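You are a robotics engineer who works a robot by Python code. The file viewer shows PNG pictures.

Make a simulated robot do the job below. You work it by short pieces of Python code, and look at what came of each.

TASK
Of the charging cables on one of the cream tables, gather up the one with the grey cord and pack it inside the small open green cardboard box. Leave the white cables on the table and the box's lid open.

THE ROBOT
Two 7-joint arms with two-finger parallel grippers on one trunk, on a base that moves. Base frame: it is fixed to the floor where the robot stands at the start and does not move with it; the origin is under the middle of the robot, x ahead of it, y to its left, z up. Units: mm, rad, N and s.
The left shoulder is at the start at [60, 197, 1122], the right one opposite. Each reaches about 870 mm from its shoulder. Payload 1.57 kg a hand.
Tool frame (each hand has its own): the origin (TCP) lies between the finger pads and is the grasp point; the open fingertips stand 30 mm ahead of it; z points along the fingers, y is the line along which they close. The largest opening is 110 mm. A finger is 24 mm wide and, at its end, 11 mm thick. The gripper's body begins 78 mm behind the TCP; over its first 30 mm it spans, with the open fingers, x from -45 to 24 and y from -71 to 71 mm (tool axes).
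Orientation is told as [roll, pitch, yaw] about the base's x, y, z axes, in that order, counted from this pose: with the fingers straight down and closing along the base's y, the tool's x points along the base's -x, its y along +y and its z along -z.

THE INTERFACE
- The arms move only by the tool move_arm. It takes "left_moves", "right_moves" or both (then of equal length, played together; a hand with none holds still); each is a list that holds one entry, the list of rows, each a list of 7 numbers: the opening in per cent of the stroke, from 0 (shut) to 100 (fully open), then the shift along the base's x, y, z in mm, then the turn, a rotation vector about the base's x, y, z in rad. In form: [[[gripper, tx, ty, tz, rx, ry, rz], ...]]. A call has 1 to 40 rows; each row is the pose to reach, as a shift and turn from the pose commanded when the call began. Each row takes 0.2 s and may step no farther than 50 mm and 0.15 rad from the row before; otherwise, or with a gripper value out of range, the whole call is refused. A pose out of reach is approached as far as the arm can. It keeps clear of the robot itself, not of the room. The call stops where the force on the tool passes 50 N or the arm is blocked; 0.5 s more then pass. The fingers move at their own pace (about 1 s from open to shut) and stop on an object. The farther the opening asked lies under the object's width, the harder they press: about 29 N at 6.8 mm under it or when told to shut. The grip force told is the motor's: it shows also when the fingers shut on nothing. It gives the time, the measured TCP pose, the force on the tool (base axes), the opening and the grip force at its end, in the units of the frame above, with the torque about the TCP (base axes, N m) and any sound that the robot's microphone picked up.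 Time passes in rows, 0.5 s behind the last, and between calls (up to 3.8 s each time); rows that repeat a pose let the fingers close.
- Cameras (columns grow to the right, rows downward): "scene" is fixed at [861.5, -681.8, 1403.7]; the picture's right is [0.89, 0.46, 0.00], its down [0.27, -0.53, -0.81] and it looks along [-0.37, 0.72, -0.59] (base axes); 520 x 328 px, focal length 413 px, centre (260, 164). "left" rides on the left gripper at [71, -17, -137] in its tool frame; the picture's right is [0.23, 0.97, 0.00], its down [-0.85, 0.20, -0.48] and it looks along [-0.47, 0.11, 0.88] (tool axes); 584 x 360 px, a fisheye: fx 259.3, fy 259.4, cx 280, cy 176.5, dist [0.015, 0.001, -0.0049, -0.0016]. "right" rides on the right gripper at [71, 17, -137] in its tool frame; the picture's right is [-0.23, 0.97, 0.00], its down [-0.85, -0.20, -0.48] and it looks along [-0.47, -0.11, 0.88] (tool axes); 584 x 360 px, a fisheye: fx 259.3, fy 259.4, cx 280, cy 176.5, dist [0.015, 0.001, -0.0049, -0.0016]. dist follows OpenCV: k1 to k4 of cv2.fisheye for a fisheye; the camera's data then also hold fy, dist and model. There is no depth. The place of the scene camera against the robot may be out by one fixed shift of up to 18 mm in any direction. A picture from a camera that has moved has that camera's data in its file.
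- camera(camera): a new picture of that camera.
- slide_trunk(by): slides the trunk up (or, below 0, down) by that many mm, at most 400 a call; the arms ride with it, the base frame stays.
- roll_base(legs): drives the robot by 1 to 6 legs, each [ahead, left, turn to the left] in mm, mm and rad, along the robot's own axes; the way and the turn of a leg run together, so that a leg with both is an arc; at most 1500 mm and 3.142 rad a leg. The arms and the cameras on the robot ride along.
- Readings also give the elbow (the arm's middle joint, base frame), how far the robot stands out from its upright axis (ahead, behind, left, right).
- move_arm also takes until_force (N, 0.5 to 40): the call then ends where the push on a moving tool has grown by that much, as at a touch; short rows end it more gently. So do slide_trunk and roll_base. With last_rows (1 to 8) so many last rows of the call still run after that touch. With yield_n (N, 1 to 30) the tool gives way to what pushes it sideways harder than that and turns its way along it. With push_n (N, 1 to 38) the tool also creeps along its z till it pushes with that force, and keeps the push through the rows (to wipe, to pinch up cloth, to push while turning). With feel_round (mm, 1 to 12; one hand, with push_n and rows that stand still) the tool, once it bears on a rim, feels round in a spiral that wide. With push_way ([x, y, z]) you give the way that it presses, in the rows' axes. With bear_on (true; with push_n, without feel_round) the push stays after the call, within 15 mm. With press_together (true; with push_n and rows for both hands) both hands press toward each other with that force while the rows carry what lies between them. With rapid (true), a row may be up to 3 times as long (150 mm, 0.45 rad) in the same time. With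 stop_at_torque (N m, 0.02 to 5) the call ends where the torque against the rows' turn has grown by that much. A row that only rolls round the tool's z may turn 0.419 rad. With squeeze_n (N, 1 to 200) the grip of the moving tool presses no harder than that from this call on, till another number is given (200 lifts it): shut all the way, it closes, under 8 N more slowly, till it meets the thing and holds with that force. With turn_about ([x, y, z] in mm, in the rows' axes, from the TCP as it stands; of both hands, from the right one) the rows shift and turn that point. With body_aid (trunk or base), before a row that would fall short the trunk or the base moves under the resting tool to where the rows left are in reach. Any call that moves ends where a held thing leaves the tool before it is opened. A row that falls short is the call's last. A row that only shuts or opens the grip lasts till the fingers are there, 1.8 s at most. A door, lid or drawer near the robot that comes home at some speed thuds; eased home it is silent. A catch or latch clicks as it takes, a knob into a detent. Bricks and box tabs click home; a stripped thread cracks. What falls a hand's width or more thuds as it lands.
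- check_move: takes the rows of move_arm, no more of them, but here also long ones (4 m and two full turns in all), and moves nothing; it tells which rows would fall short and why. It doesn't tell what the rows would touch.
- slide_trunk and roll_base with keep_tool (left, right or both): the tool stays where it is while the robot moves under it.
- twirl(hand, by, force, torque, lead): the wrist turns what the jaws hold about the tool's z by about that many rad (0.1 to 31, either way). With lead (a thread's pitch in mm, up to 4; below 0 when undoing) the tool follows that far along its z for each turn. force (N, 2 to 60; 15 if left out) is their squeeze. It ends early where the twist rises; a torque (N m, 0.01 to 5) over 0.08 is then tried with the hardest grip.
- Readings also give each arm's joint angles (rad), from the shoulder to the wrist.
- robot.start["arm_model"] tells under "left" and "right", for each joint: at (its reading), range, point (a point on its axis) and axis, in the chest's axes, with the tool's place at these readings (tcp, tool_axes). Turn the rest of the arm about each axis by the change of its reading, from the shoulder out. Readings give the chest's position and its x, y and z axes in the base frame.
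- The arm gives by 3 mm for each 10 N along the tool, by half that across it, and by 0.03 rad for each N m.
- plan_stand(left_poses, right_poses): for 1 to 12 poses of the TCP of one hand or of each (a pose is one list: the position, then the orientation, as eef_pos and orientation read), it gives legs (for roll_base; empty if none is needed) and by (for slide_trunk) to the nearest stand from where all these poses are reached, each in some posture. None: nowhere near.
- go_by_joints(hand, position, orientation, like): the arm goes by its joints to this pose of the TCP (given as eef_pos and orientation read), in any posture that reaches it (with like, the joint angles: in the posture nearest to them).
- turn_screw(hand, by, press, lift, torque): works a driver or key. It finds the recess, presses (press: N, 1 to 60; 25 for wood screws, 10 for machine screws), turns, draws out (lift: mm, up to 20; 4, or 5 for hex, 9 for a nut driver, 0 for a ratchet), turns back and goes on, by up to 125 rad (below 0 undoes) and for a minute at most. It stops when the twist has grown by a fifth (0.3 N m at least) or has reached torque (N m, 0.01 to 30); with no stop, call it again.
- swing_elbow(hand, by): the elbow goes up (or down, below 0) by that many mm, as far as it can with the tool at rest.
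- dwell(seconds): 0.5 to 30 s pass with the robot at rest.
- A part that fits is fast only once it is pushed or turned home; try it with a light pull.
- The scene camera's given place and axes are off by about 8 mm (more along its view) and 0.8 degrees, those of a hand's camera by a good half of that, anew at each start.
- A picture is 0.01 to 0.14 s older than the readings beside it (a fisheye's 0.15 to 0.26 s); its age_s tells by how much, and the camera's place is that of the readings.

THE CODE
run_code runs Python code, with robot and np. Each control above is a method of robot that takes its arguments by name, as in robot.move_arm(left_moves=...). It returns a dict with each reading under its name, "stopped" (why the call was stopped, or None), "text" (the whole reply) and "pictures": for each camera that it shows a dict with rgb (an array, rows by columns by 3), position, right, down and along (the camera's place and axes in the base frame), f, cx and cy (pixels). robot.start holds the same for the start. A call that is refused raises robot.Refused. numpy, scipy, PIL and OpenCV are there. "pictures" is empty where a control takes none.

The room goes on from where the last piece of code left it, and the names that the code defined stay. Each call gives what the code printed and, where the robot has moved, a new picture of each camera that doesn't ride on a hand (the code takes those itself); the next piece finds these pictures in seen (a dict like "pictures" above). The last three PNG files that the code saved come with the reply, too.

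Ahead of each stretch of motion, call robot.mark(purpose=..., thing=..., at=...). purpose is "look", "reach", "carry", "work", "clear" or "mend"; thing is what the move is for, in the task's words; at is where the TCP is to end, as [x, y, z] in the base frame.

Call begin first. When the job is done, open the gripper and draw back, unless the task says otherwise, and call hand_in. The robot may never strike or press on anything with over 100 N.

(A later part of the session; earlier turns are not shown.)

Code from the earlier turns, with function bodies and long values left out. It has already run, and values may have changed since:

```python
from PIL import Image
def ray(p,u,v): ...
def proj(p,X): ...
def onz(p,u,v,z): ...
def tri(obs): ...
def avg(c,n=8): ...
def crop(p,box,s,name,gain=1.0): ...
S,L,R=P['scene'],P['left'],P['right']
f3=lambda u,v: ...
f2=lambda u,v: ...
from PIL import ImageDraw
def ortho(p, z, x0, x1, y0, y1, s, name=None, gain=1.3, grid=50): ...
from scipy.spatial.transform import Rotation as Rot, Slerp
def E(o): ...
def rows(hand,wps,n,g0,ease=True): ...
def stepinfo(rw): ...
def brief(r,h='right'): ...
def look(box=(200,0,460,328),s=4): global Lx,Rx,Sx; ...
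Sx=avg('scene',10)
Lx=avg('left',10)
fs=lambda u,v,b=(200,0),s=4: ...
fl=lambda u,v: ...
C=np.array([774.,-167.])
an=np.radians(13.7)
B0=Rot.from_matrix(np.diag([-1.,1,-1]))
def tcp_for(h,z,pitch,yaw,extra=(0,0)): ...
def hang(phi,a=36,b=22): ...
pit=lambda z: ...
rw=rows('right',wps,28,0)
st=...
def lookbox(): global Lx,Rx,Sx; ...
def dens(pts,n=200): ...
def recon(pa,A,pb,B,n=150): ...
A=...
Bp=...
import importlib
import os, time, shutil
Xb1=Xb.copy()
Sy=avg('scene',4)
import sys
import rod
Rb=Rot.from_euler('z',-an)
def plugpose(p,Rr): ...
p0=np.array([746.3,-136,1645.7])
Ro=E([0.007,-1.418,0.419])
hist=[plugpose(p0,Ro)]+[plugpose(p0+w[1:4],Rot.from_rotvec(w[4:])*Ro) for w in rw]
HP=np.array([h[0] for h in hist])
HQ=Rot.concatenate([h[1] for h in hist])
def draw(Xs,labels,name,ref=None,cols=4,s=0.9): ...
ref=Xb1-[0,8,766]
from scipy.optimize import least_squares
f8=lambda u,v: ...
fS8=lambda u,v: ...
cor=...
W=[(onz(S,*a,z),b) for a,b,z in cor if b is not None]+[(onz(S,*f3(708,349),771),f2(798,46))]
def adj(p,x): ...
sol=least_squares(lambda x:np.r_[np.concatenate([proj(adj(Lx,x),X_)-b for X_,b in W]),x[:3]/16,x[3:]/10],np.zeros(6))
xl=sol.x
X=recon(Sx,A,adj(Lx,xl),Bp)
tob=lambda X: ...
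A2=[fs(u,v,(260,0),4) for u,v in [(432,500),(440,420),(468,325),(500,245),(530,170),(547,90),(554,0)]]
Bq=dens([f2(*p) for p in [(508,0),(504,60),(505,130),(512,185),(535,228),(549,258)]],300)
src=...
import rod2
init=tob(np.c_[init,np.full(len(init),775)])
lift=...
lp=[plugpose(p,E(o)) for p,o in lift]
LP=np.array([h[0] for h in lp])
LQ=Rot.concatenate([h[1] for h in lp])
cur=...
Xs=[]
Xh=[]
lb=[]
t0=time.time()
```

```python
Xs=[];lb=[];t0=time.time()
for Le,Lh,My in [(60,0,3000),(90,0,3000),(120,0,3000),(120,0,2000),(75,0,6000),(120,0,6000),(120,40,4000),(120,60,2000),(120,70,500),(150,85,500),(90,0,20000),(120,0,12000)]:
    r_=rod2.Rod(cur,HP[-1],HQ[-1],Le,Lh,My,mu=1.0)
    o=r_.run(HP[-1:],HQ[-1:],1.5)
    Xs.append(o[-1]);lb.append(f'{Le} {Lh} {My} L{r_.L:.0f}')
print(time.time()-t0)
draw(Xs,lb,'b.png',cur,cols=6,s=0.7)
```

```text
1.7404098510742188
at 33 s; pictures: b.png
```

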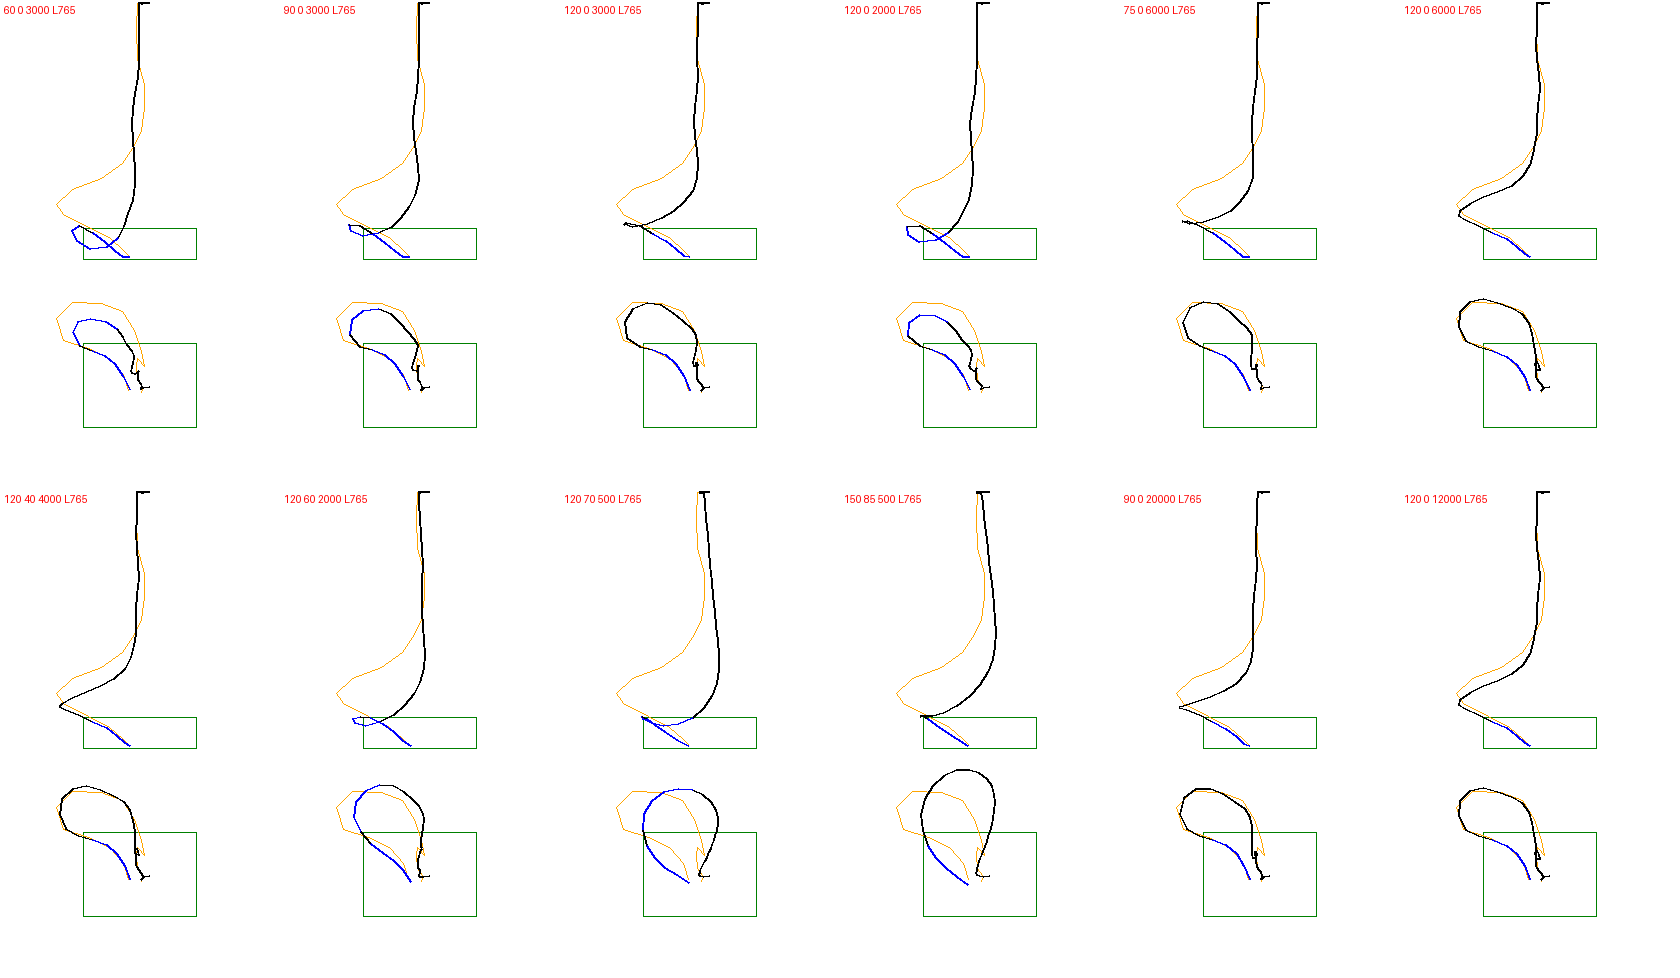

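```python
src='''
import numpy as np, pickle, sys, os, time
from scipy.spatial.transform import Rotation as Rot
from scipy.interpolate import CubicSpline
import rod2, mujoco
B0=Rot.from_matrix(np.diag([-1.,1,-1]));an=np.radians(13.7)
def ori(zp,yaw=0.4):
    zp=np.atleast_1d(zp);p=np.interp(zp+771+20,[850,1000,1645],[-0.15,-0.45,-1.42])
    return Rot.from_euler('xyz',np.c_[0*p,p,0*p+yaw-an])*B0
def make(cur,p,Q,par):
    r=rod2.Rod(cur,p,Q,*par);s0=r.state();th0=r.tp.copy();ty=r.ty;r.ty=10.;tp=th0.copy()
    for it in range(8):
        r.load((s0[0],s0[1],tp,s0[3],s0[4]));r.run([p],Rot.concatenate([Q]),0.2)
        th=Rot.from_quat(np.roll(r.d.qpos[7:].reshape(-1,4),-1,1)).as_rotvec()
        tp=tp+0.7*(th0-th)
        e=th0-tp*(1+r.h);ne=np.linalg.norm(e,axis=1)+1e-9;tp+=e*(np.maximum(ne-ty,0)/ne/(1+r.h))[:,None]
    r.ty=ty;r.load((s0[0],s0[1],tp,s0[3],s0[4]));r.run([p],Rot.concatenate([Q]),0.8)
    return r,r.state()
def path(p,W,speed=110):
    Ps=np.vstack([p,W]);s=np.r_[0,np.cumsum(np.linalg.norm(np.diff(Ps,axis=0),axis=1)+1e-3)]
    n=max(5,int(s[-1]/speed/0.2)+2);t=np.arange(1,n+1)/n
    tt=np.linspace(0,1,401);v=np.minimum(1,np.minimum(tt,1-tt)/(3/n)+0.08);c=np.r_[0,np.cumsum(v[1:]+v[:-1])];t=np.interp(t,tt,c/c[-1])
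    P=CubicSpline(s/s[-1],Ps,bc_type='natural')(t);return P,s[-1]
def cost(X):
    o=np.hypot(np.maximum(abs(X[:,0])-78,0),np.maximum(abs(X[:,1])-57,0))
    w=np.interp(X[:,2],[70,160],[1,0])
    l=23.;free=np.arange(len(X))*l>X[0,2]+60
    return (np.sqrt(o*w*10+4)-2).sum()+0.5*np.maximum(X[free,2]-32,0).sum()
ENS=None
def roll(a):
    i,W=a;r,s=ENS[i];r.load(s);P,L=path(s[3][0]*1000,W);P=np.vstack([P,P[-1],P[-1]])
    X=r.run(P,ori(P[:,2]),0.2)[-1];return cost(X)+0.04*L,X
if __name__=='__main__':
    import multiprocessing as mp
    J=pickle.load(open('job.pkl','rb'));ENS=[make(J['cur'],J['p'],J['Q'],par) for par in J['pars']]
    mu=np.array(J['mu'],float);sg=np.array(J['sg'],float);rng=np.random.default_rng(0);n=len(ENS);keep=[];log=[]
    with mp.get_context('fork').Pool(2) as pool:
      for it in range(J['iters']):
        Ws=[mu]+keep+[np.clip(mu+sg*rng.normal(size=mu.shape),[-160,-200,12],[110,160,800]) for k in range(J['pop']*(2 if it==0 else 1))]
        res=pool.map(roll,[(i,W) for W in Ws for i in range(n)])
        Cs=np.array([r[0] for r in res]).reshape(-1,n);c=Cs.mean(1);o=np.argsort(c);el=np.array([Ws[k] for k in o[:J['el']]])
        mu=el.mean(0);sg=0.6*el.std(0)+0.35*sg;keep=[Ws[k] for k in o[:2]]
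        log.append((c[0],c[o[0]],Cs[o[0]],Ws[o[0]],[r[1] for r in res[o[0]*n:o[0]*n+n]],mu,sg))
        pickle.dump(log,open('out.tmp','wb'));os.replace('out.tmp','out.pkl')
'''
open('opt.py','w').write(src)
import opt,pickle,subprocess;importlib.reload(opt)
pars=[(85,0,6000,0.7),(120,30,4000,1.0),(110,45,3500,0.5),(100,25,5000,0.9)]
Xs=[opt.make(cur,HP[-1],HQ[-1],p)[0].pts() for p in pars];draw(Xs,[str(p) for p in pars],'a.png',cur)
def launch(**J):
    global pr
    pickle.dump(J,open('job.pkl','wb'))
    if os.path.exists('out.pkl'):os.remove('out.pkl')
    pr=subprocess.Popen([sys.executable,'opt.py'],env={**os.environ,'OMP_NUM_THREADS':'1','OPENBLAS_NUM_THREADS':'1'},stderr=open('err.txt','w'),stdout=subprocess.DEVNULL)
def report(wait):
    try: pr.wait(wait)
    except subprocess.TimeoutExpired: print('running')
    print(open('err.txt').read()[-500:])
    if os.path.exists('out.pkl'):
        global log
        log=pickle.load(open('out.pkl','rb'))
        for l in log: print(round(l[0]),round(l[1]),l[2].round(),l[3].round().tolist())
        print(l[5].round().tolist(),l[6].round().tolist())
        draw(l[4],['']*len(l[4]),'b.png',cols=len(l[4]),s=0.7)
launch(cur=cur,p=HP[-1],Q=HQ[-1],pars=pars,mu=[[60,-80,640],[40,-60,570],[0,0,470]],sg=[[50,70,60],[60,70,40],[60,70,0]],iters=7,pop=30,el=7)
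report(100)
```

```text
running

178 165 [146. 173. 182. 157.] [[75.0, -50.0, 691.0], [34.0, -84.0, 537.0], [-54.0, 82.0, 470.0]]
189 123 [179. 125.  85. 104.] [[71.0, -77.0, 626.0], [9.0, -109.0, 522.0], [-160.0, 19.0, 470.0]]
[[79.0, -36.0, 631.0], [16.0, -107.0, 536.0], [-103.0, 7.0, 470.0]] [[25.0, 33.0, 44.0], [26.0, 35.0, 36.0], [39.0, 46.0, 0.0]]
at 33 s; pictures: a.png, b.png
```

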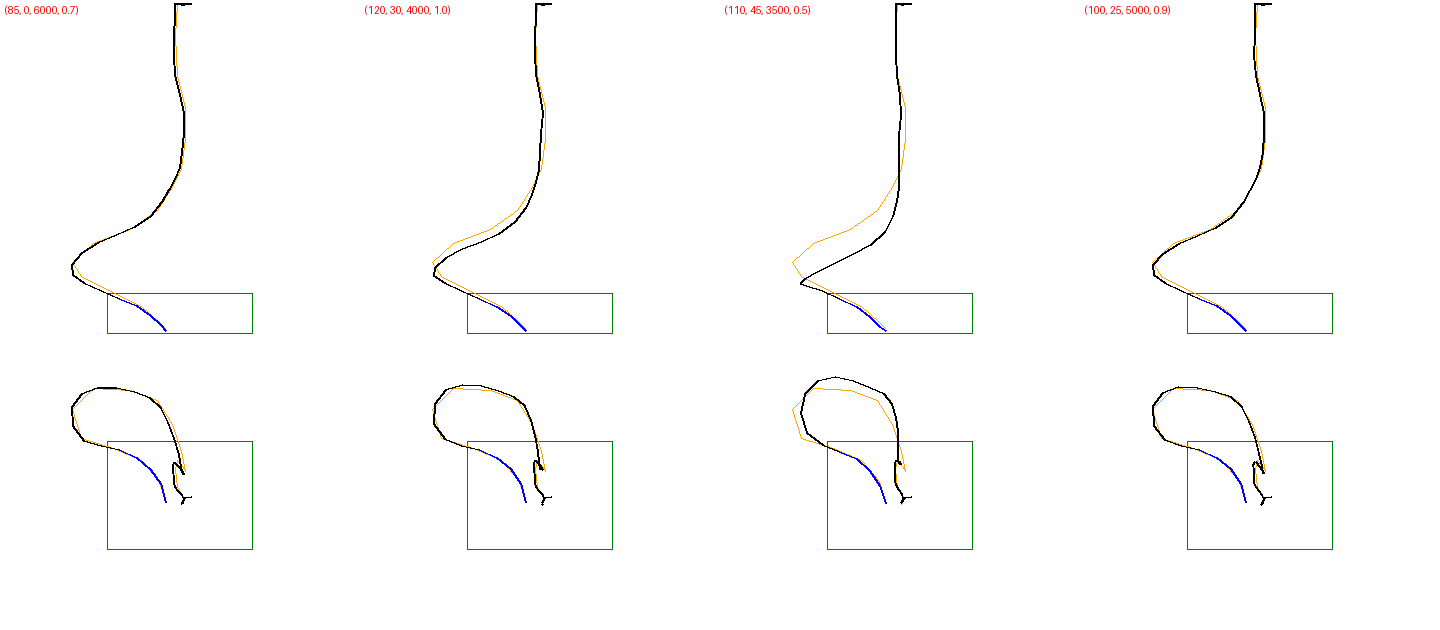

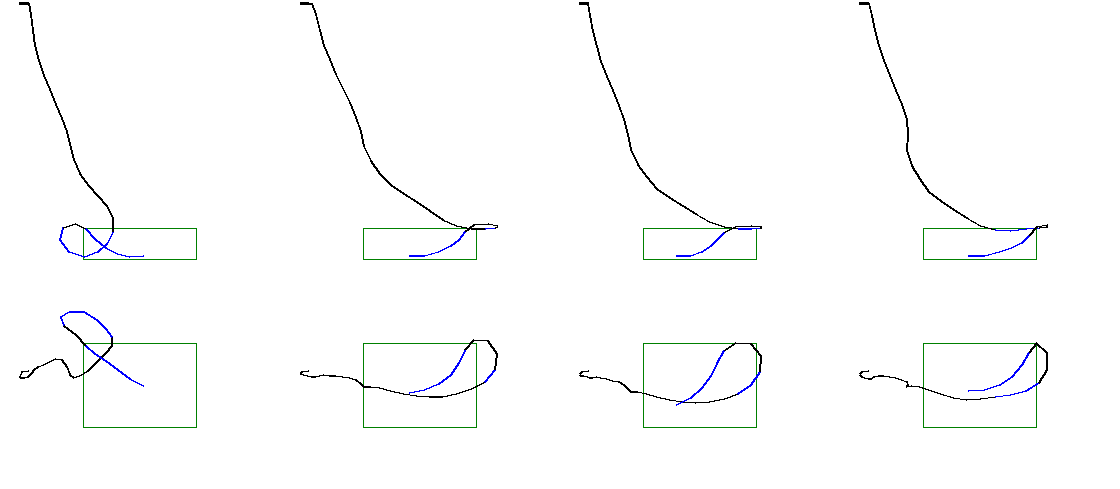

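```python
report(200)
```

```text
178 165 [146. 173. 182. 157.] [[75.0, -50.0, 691.0], [34.0, -84.0, 537.0], [-54.0, 82.0, 470.0]]
189 123 [179. 125.  85. 104.] [[71.0, -77.0, 626.0], [9.0, -109.0, 522.0], [-160.0, 19.0, 470.0]]
155 123 [179. 125.  85. 104.] [[71.0, -77.0, 626.0], [9.0, -109.0, 522.0], [-160.0, 19.0, 470.0]]
141 108 [ 84. 125. 114. 108.] [[75.0, 14.0, 686.0], [-2.0, -71.0, 469.0], [-157.0, 7.0, 470.0]]
121 102 [117. 131.  70.  92.] [[40.0, 3.0, 704.0], [48.0, -99.0, 503.0], [-160.0, 120.0, 470.0]]
127 102 [117. 131.  70.  92.] [[40.0, 3.0, 704.0], [48.0, -99.0, 503.0], [-160.0, 120.0, 470.0]]
130 85 [100.  77.  44. 120.] [[71.0, 16.0, 673.0], [12.0, -93.0, 522.0], [-158.0, 132.0, 470.0]]
[[56.0, 2.0, 688.0], [12.0, -85.0, 497.0], [-156.0, 104.0, 470.0]] [[11.0, 14.0, 10.0], [17.0, 13.0, 17.0], [4.0, 26.0, 0.0]]
at 33 s; pictures: b.png
```

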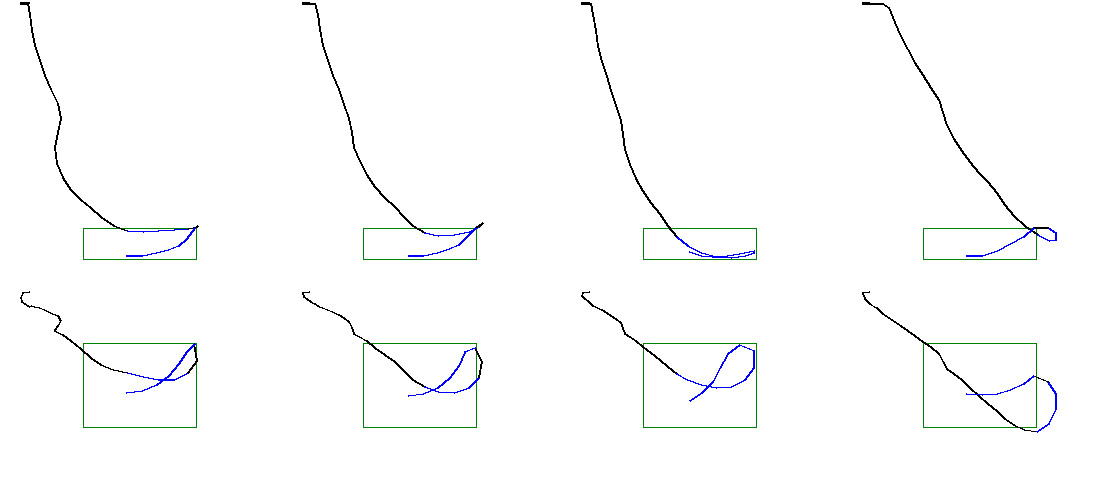

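```python
pars=[(85,0,6000,0.7),(140,35,4500,1.0),(120,42,4500,0.5),(100,25,5000,0.9)]
launch(cur=cur,p=HP[-1],Q=HQ[-1],pars=pars,mu=[[70,-45,760],[60,-40,620],[-60,0,470]],sg=[[25,25,20],[40,50,30],[70,70,0]],iters=5,pop=28,el=7)
report(280)
```

```text
239 134 [167. 140. 107. 123.] [[57.0, -45.0, 730.0], [72.0, -45.0, 584.0], [-160.0, 36.0, 470.0]]
193 133 [ 97. 156. 132. 146.] [[2.0, -44.0, 759.0], [45.0, -32.0, 616.0], [-110.0, 3.0, 470.0]]
143 88 [122.  61.  48. 122.] [[32.0, -56.0, 766.0], [-31.0, -71.0, 606.0], [-140.0, -148.0, 470.0]]
179 69 [66. 66. 77. 66.] [[14.0, -60.0, 769.0], [25.0, -74.0, 566.0], [-122.0, -23.0, 470.0]]
109 69 [66. 66. 77. 66.] [[14.0, -60.0, 769.0], [25.0, -74.0, 566.0], [-122.0, -23.0, 470.0]]
[[5.0, -53.0, 782.0], [35.0, -75.0, 593.0], [-141.0, -23.0, 470.0]] [[19.0, 6.0, 11.0], [20.0, 10.0, 12.0], [15.0, 37.0, 0.0]]
at 33 s; pictures: b.png
```

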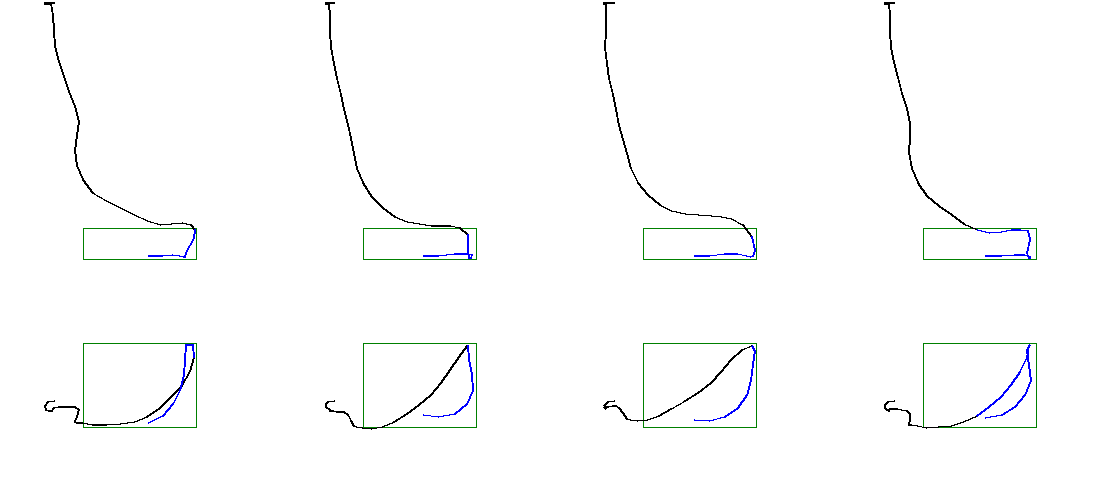

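```python
ENS=[opt.make(cur,HP[-1],HQ[-1],p) for p in pars]
def trial(stages,name='a.png',ens=None,s=0.55):
    ens=ens or ENS;Xs=[[] for _ in stages];ends=[]
    for r_,s0 in ens:
        r_.load(s0);p=s0[3][0]*1000
        for k,Wp in enumerate(stages):
            Pp,_=opt.path(p,np.array(Wp,float));Pp=np.vstack([Pp]+[Pp[-1]]*3);Xs[k].append(r_.run(Pp,opt.ori(Pp[:,2]),0.2)[-1]);p=Pp[-1]
        ends.append((r_,r_.state()))
    fl_=[Xs[k][i] for i in range(len(ens)) for k in range(len(stages))]
    draw(fl_,[f'{opt.cost(X):.0f} tip{X[-1].round()}' for X in fl_],name,cols=2*len(stages),s=s);return ends
e1=trial([[[60,-40,700],[85,-60,790]],[[70,-45,765],[-30,25,650]],[[0,0,560],[80,-40,470]]],'a.png')
e2=trial([[[-40,-30,700],[-80,-55,790]],[[-65,-40,765],[40,30,650]],[[10,0,560],[-80,-40,470]]],'b.png')
```

```text
at 33 s; pictures: a.png, b.png
```

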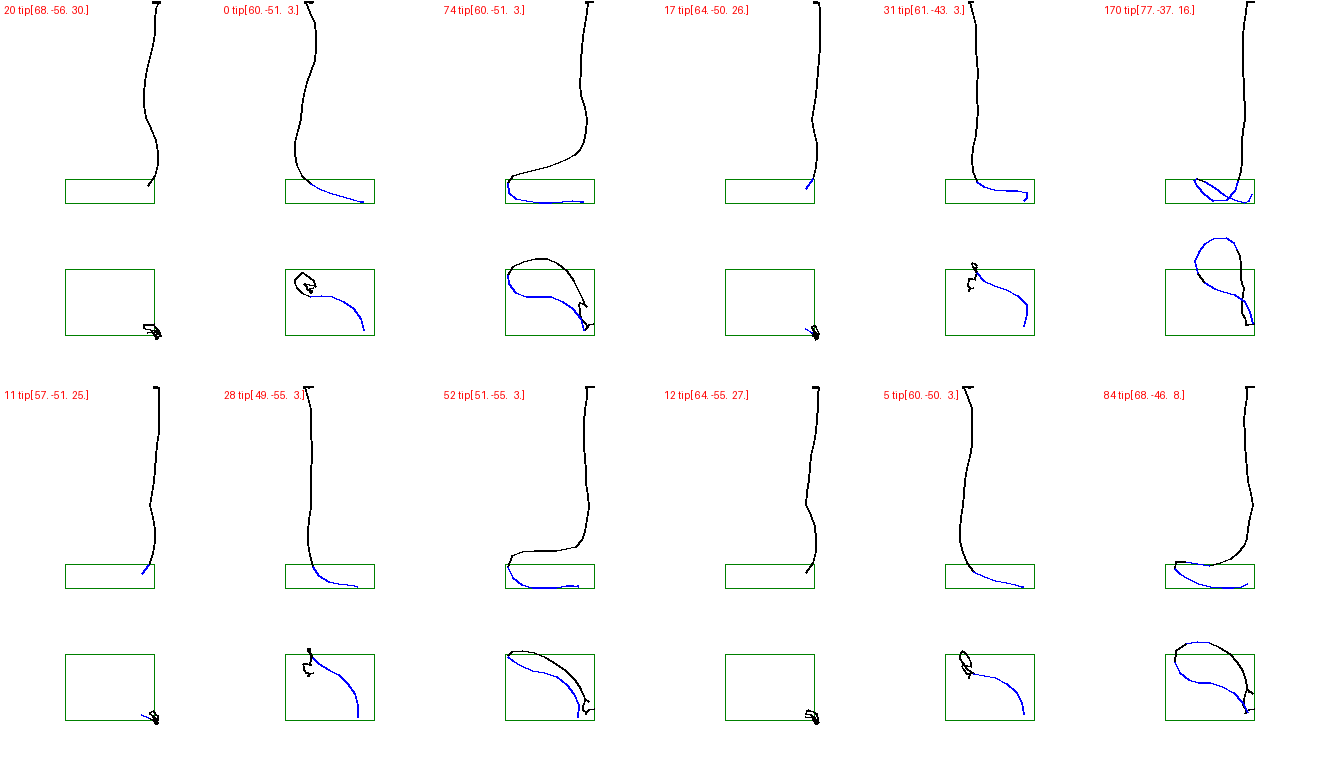

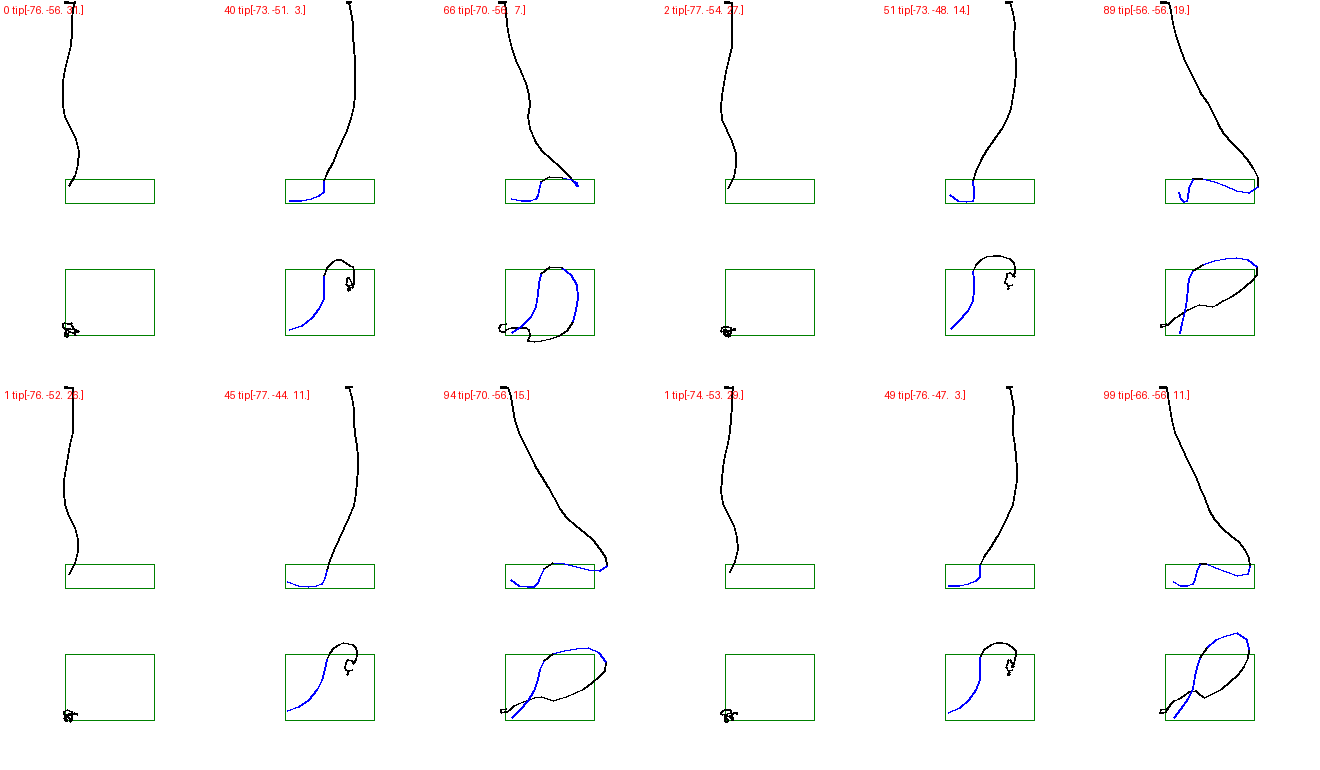

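```python
eA=trial([[[60,-40,700],[88,-50,785]]],'a.png')
e1=trial([[[72,-45,760],[-35,-35,650]],[[0,-50,560],[80,-60,470]],[[10,-30,400],[-70,30,330]],[[-40,50,240],[20,40,150]]],'a.png',eA,s=0.5)
e2=trial([[[72,-45,760],[-35,-15,650]],[[0,-40,560],[60,-70,470]],[[-10,-30,400],[-80,10,330]],[[-40,30,240],[40,20,150]]],'b.png',eA,s=0.5)
```

```text
at 33 s; pictures: a.png, b.png
```

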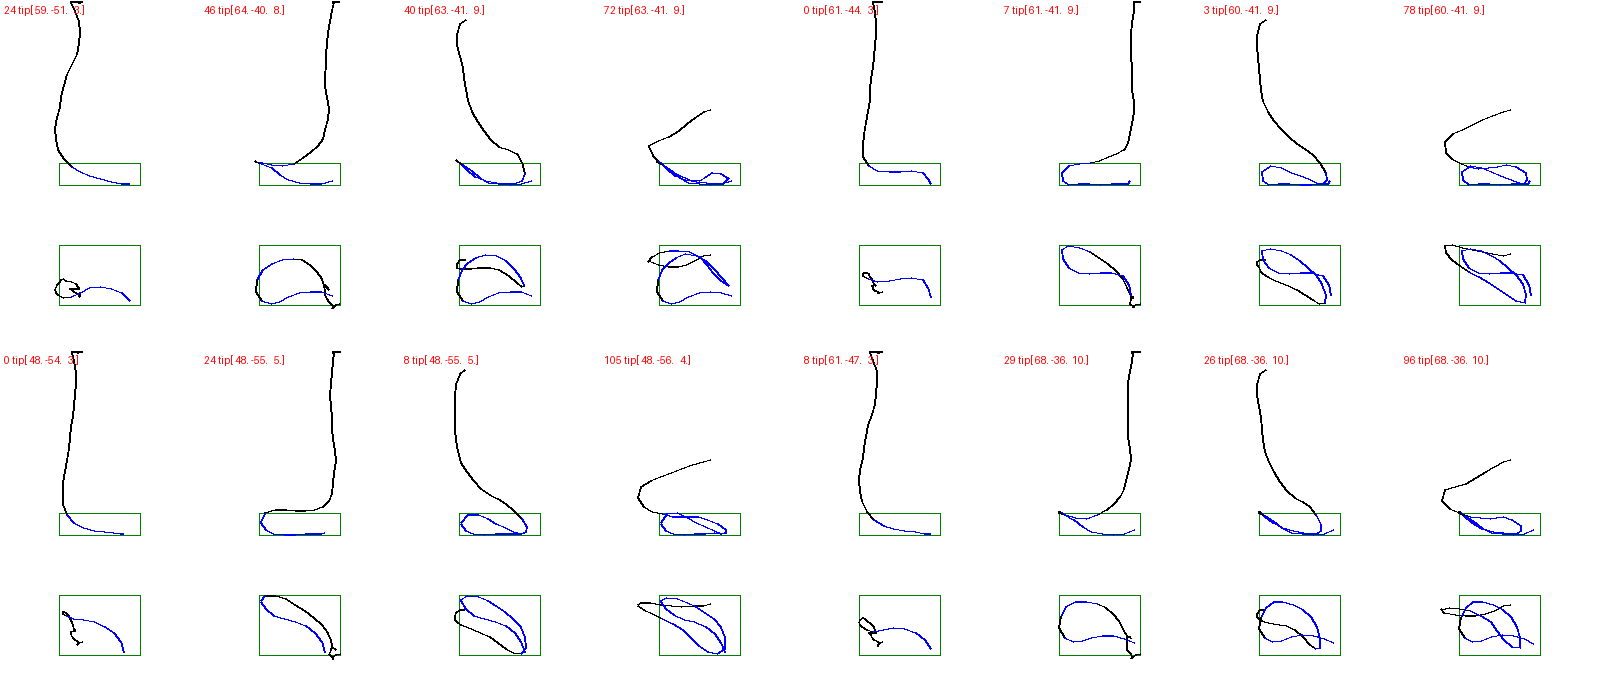

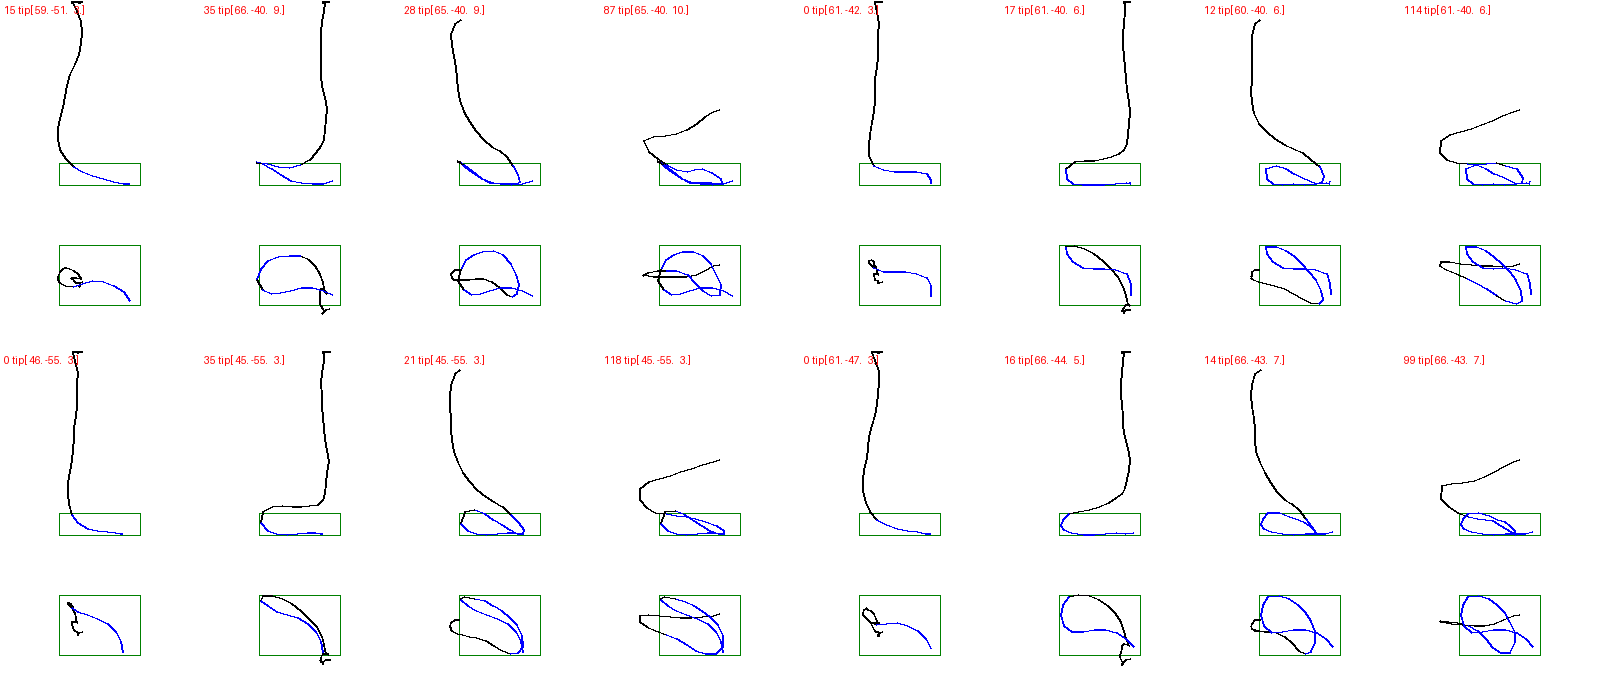

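```python
def curplug(): return plugpose(st['right_eef_pos'],E(st['right_orientation']))
def torows(Pp,Qp,g=0):
    p0=np.array(st['right_eef_pos']);Ro=E(st['right_orientation']);out=[]
    for i in range(len(Pp)):
        Rt=Rb.inv()*Qp[i];x=Rb.inv().apply(Pp[i])+[*C,771]-Rt.apply([0,0,26])
        out.append([g,*map(float,x-p0),*map(float,(Rt*B0.inv()*Ro.inv()).as_rotvec())])
    return out
def lay(Wp,go=True):
    global st,lastP,lastQ
    Pp,_=opt.path(curplug()[0],np.array(Wp,float));Qp=opt.ori(Pp[:,2]);rw=torows(Pp,Qp)
    c=robot.check_move(right_moves=[rw])['text'];print(len(rw),stepinfo(rw),c)
    if go and 'every row' in c:
        lastP,lastQ=Pp,Qp
        st=robot.move_arm(right_moves=[rw]);brief(st);print('plug',curplug()[0].round())
robot.mark(purpose="mend",thing="grey cable's free plug, into the corner of the green box",at=[848,-204,1562])
lay([[60,-40,700],[85,-48,785]])
lookbox()
```

```text
12 (np.float64(24.5), 0.036172686143620854) every row is in reach
stopped None t 36.7 {'right_eef_pos': [845.5, -202.6, 1562.2], 'right_orientation': [-0.01, -1.323, 0.411], 'right_force': [-0.7, 0.0, -0.1], 'right_wrist_torque': [0.0, -0.02, 0.0], 'right_opening': 14.8, 'right_gripper_force': 17.6, 'right_joint angles': [0.435, 0.143, -0.042, 0.853, 0.604, 0.942, -0.51], 'right_elbow': [386.9, -274.6, 1424.9]} [178.9, -110.1, 1122.4]
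right joints allow a turn about the tool's z of: [3.491, -2.443]
plug [ 86. -47. 785.]
at 37 s; pictures: scene, a.png, b.png, c.png
```

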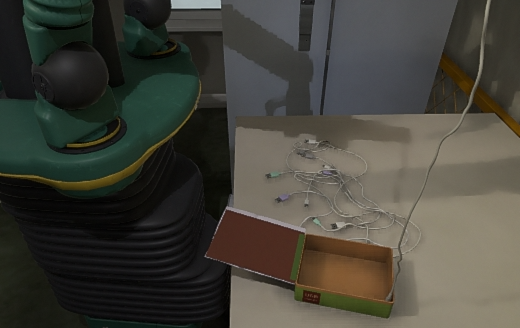

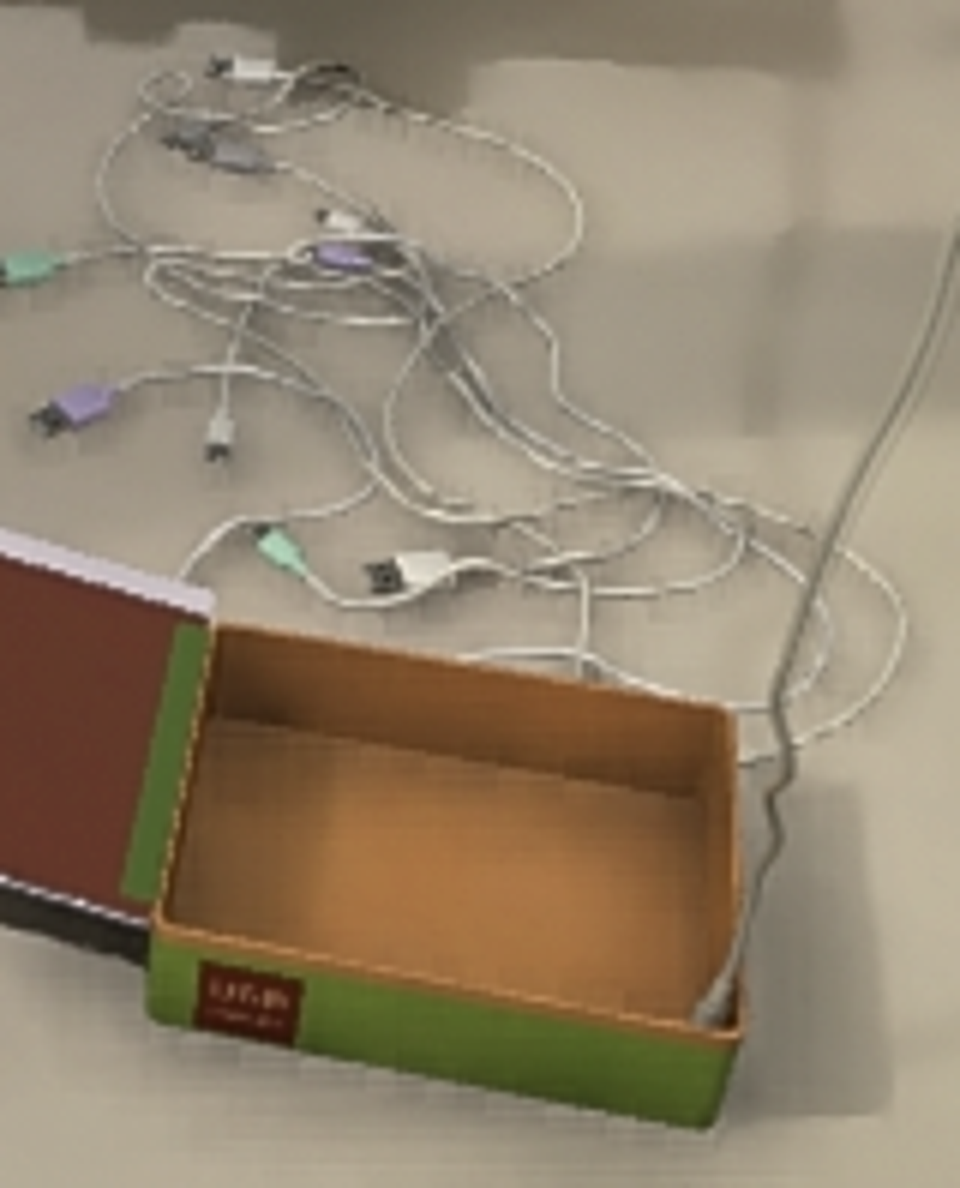

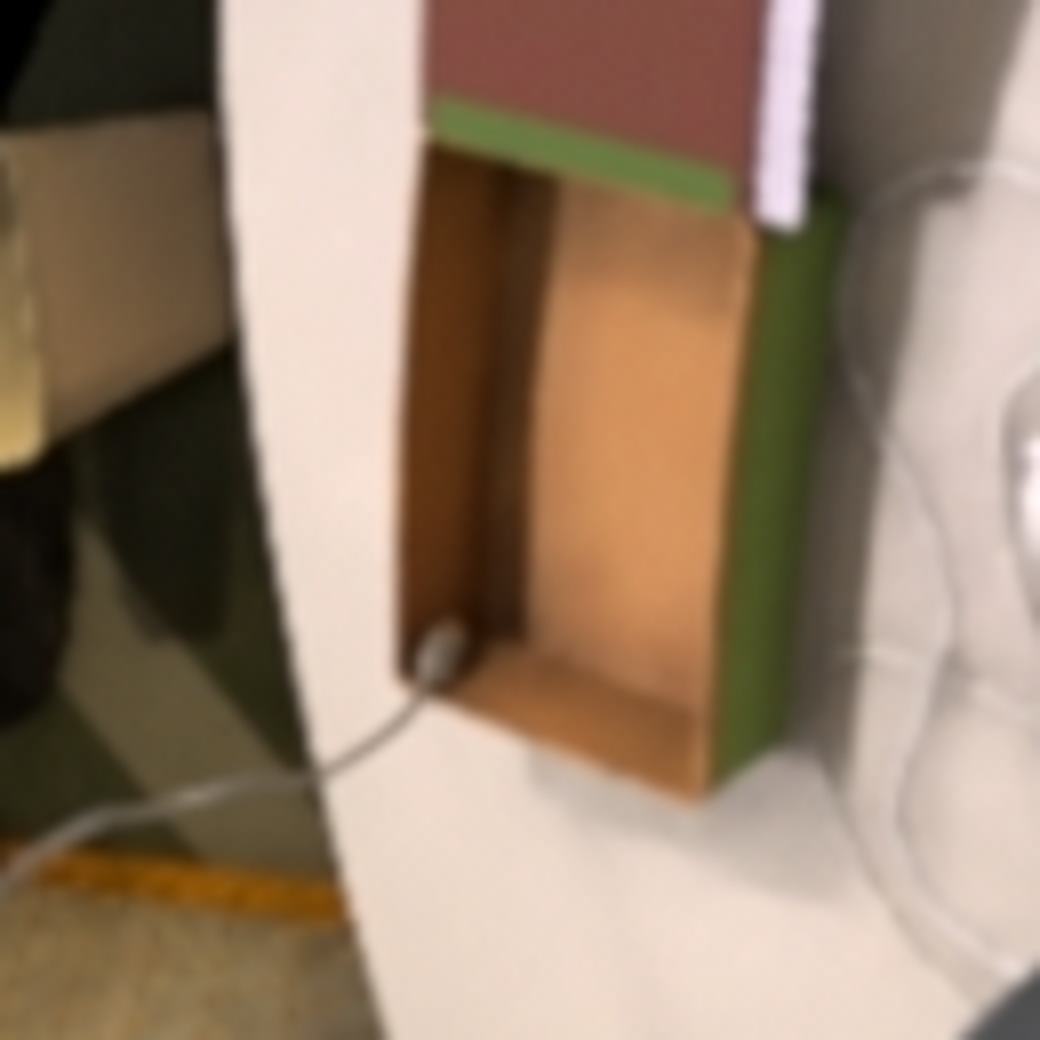

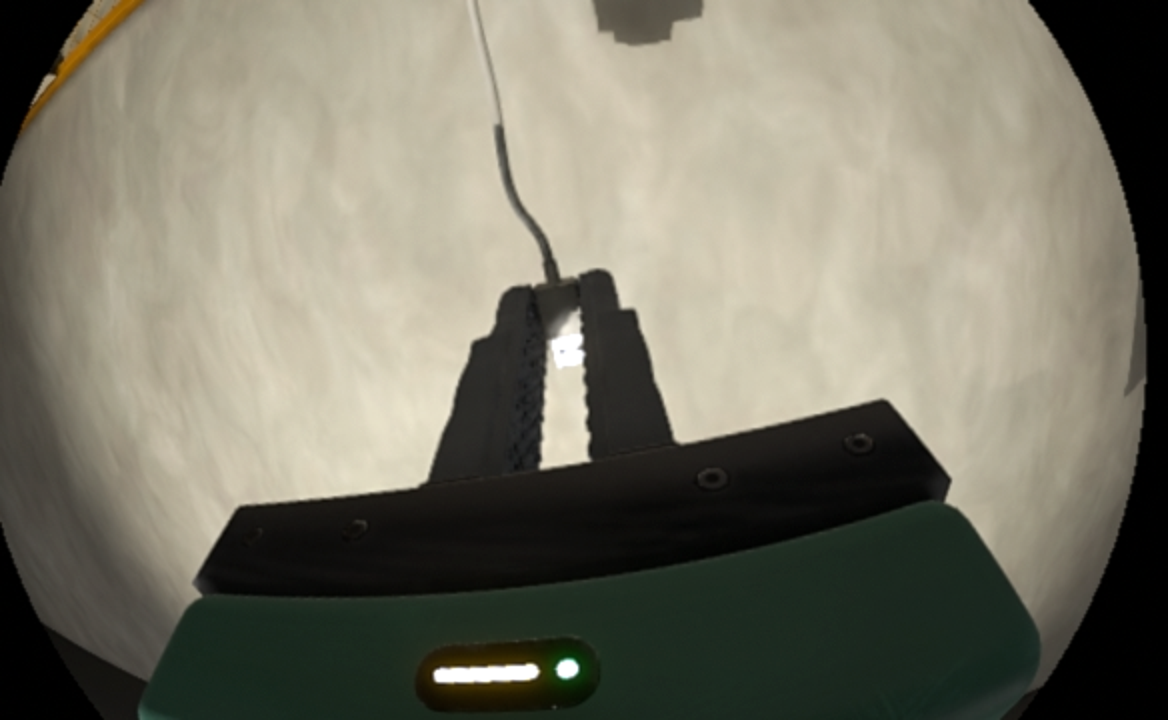

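```python
f6=lambda u,v:fs(u,v,(270,130),6)
print(tob(tri([(Sx,*f6(694,1026)),(adj(Lx,xl),*f8(455,625))])[0]))
robot.mark(purpose="carry",thing="grey cable, folded into the green box",at=[800,-165,812])
lay([[74,-45,756],[-30,-25,645]])
lookbox()
```

```text
[ 68.07684537 -53.03200094  28.6       ]
10 (np.float64(24.7), 0.030434342896365346) every row is in reach
stopped None t 42.2 {'right_eef_pos': [729.2, -209.8, 1428.2], 'right_orientation': [-0.004, -1.106, 0.401], 'right_force': [-0.4, 0.5, 0.5], 'right_wrist_torque': [-0.01, 0.0, 0.0], 'right_opening': 14.8, 'right_gripper_force': 17.8, 'right_joint angles': [1.927, 0.775, 2.461, 1.663, -0.953, 1.038, 0.419], 'right_elbow': [335.1, -466.6, 1366.0]} [178.4, -110.2, 1120.4]
right joints allow a turn about the tool's z of: [2.793, -3.491]
plug [-31. -27. 646.]
at 42 s; pictures: scene, a.png, b.png, c.png
```

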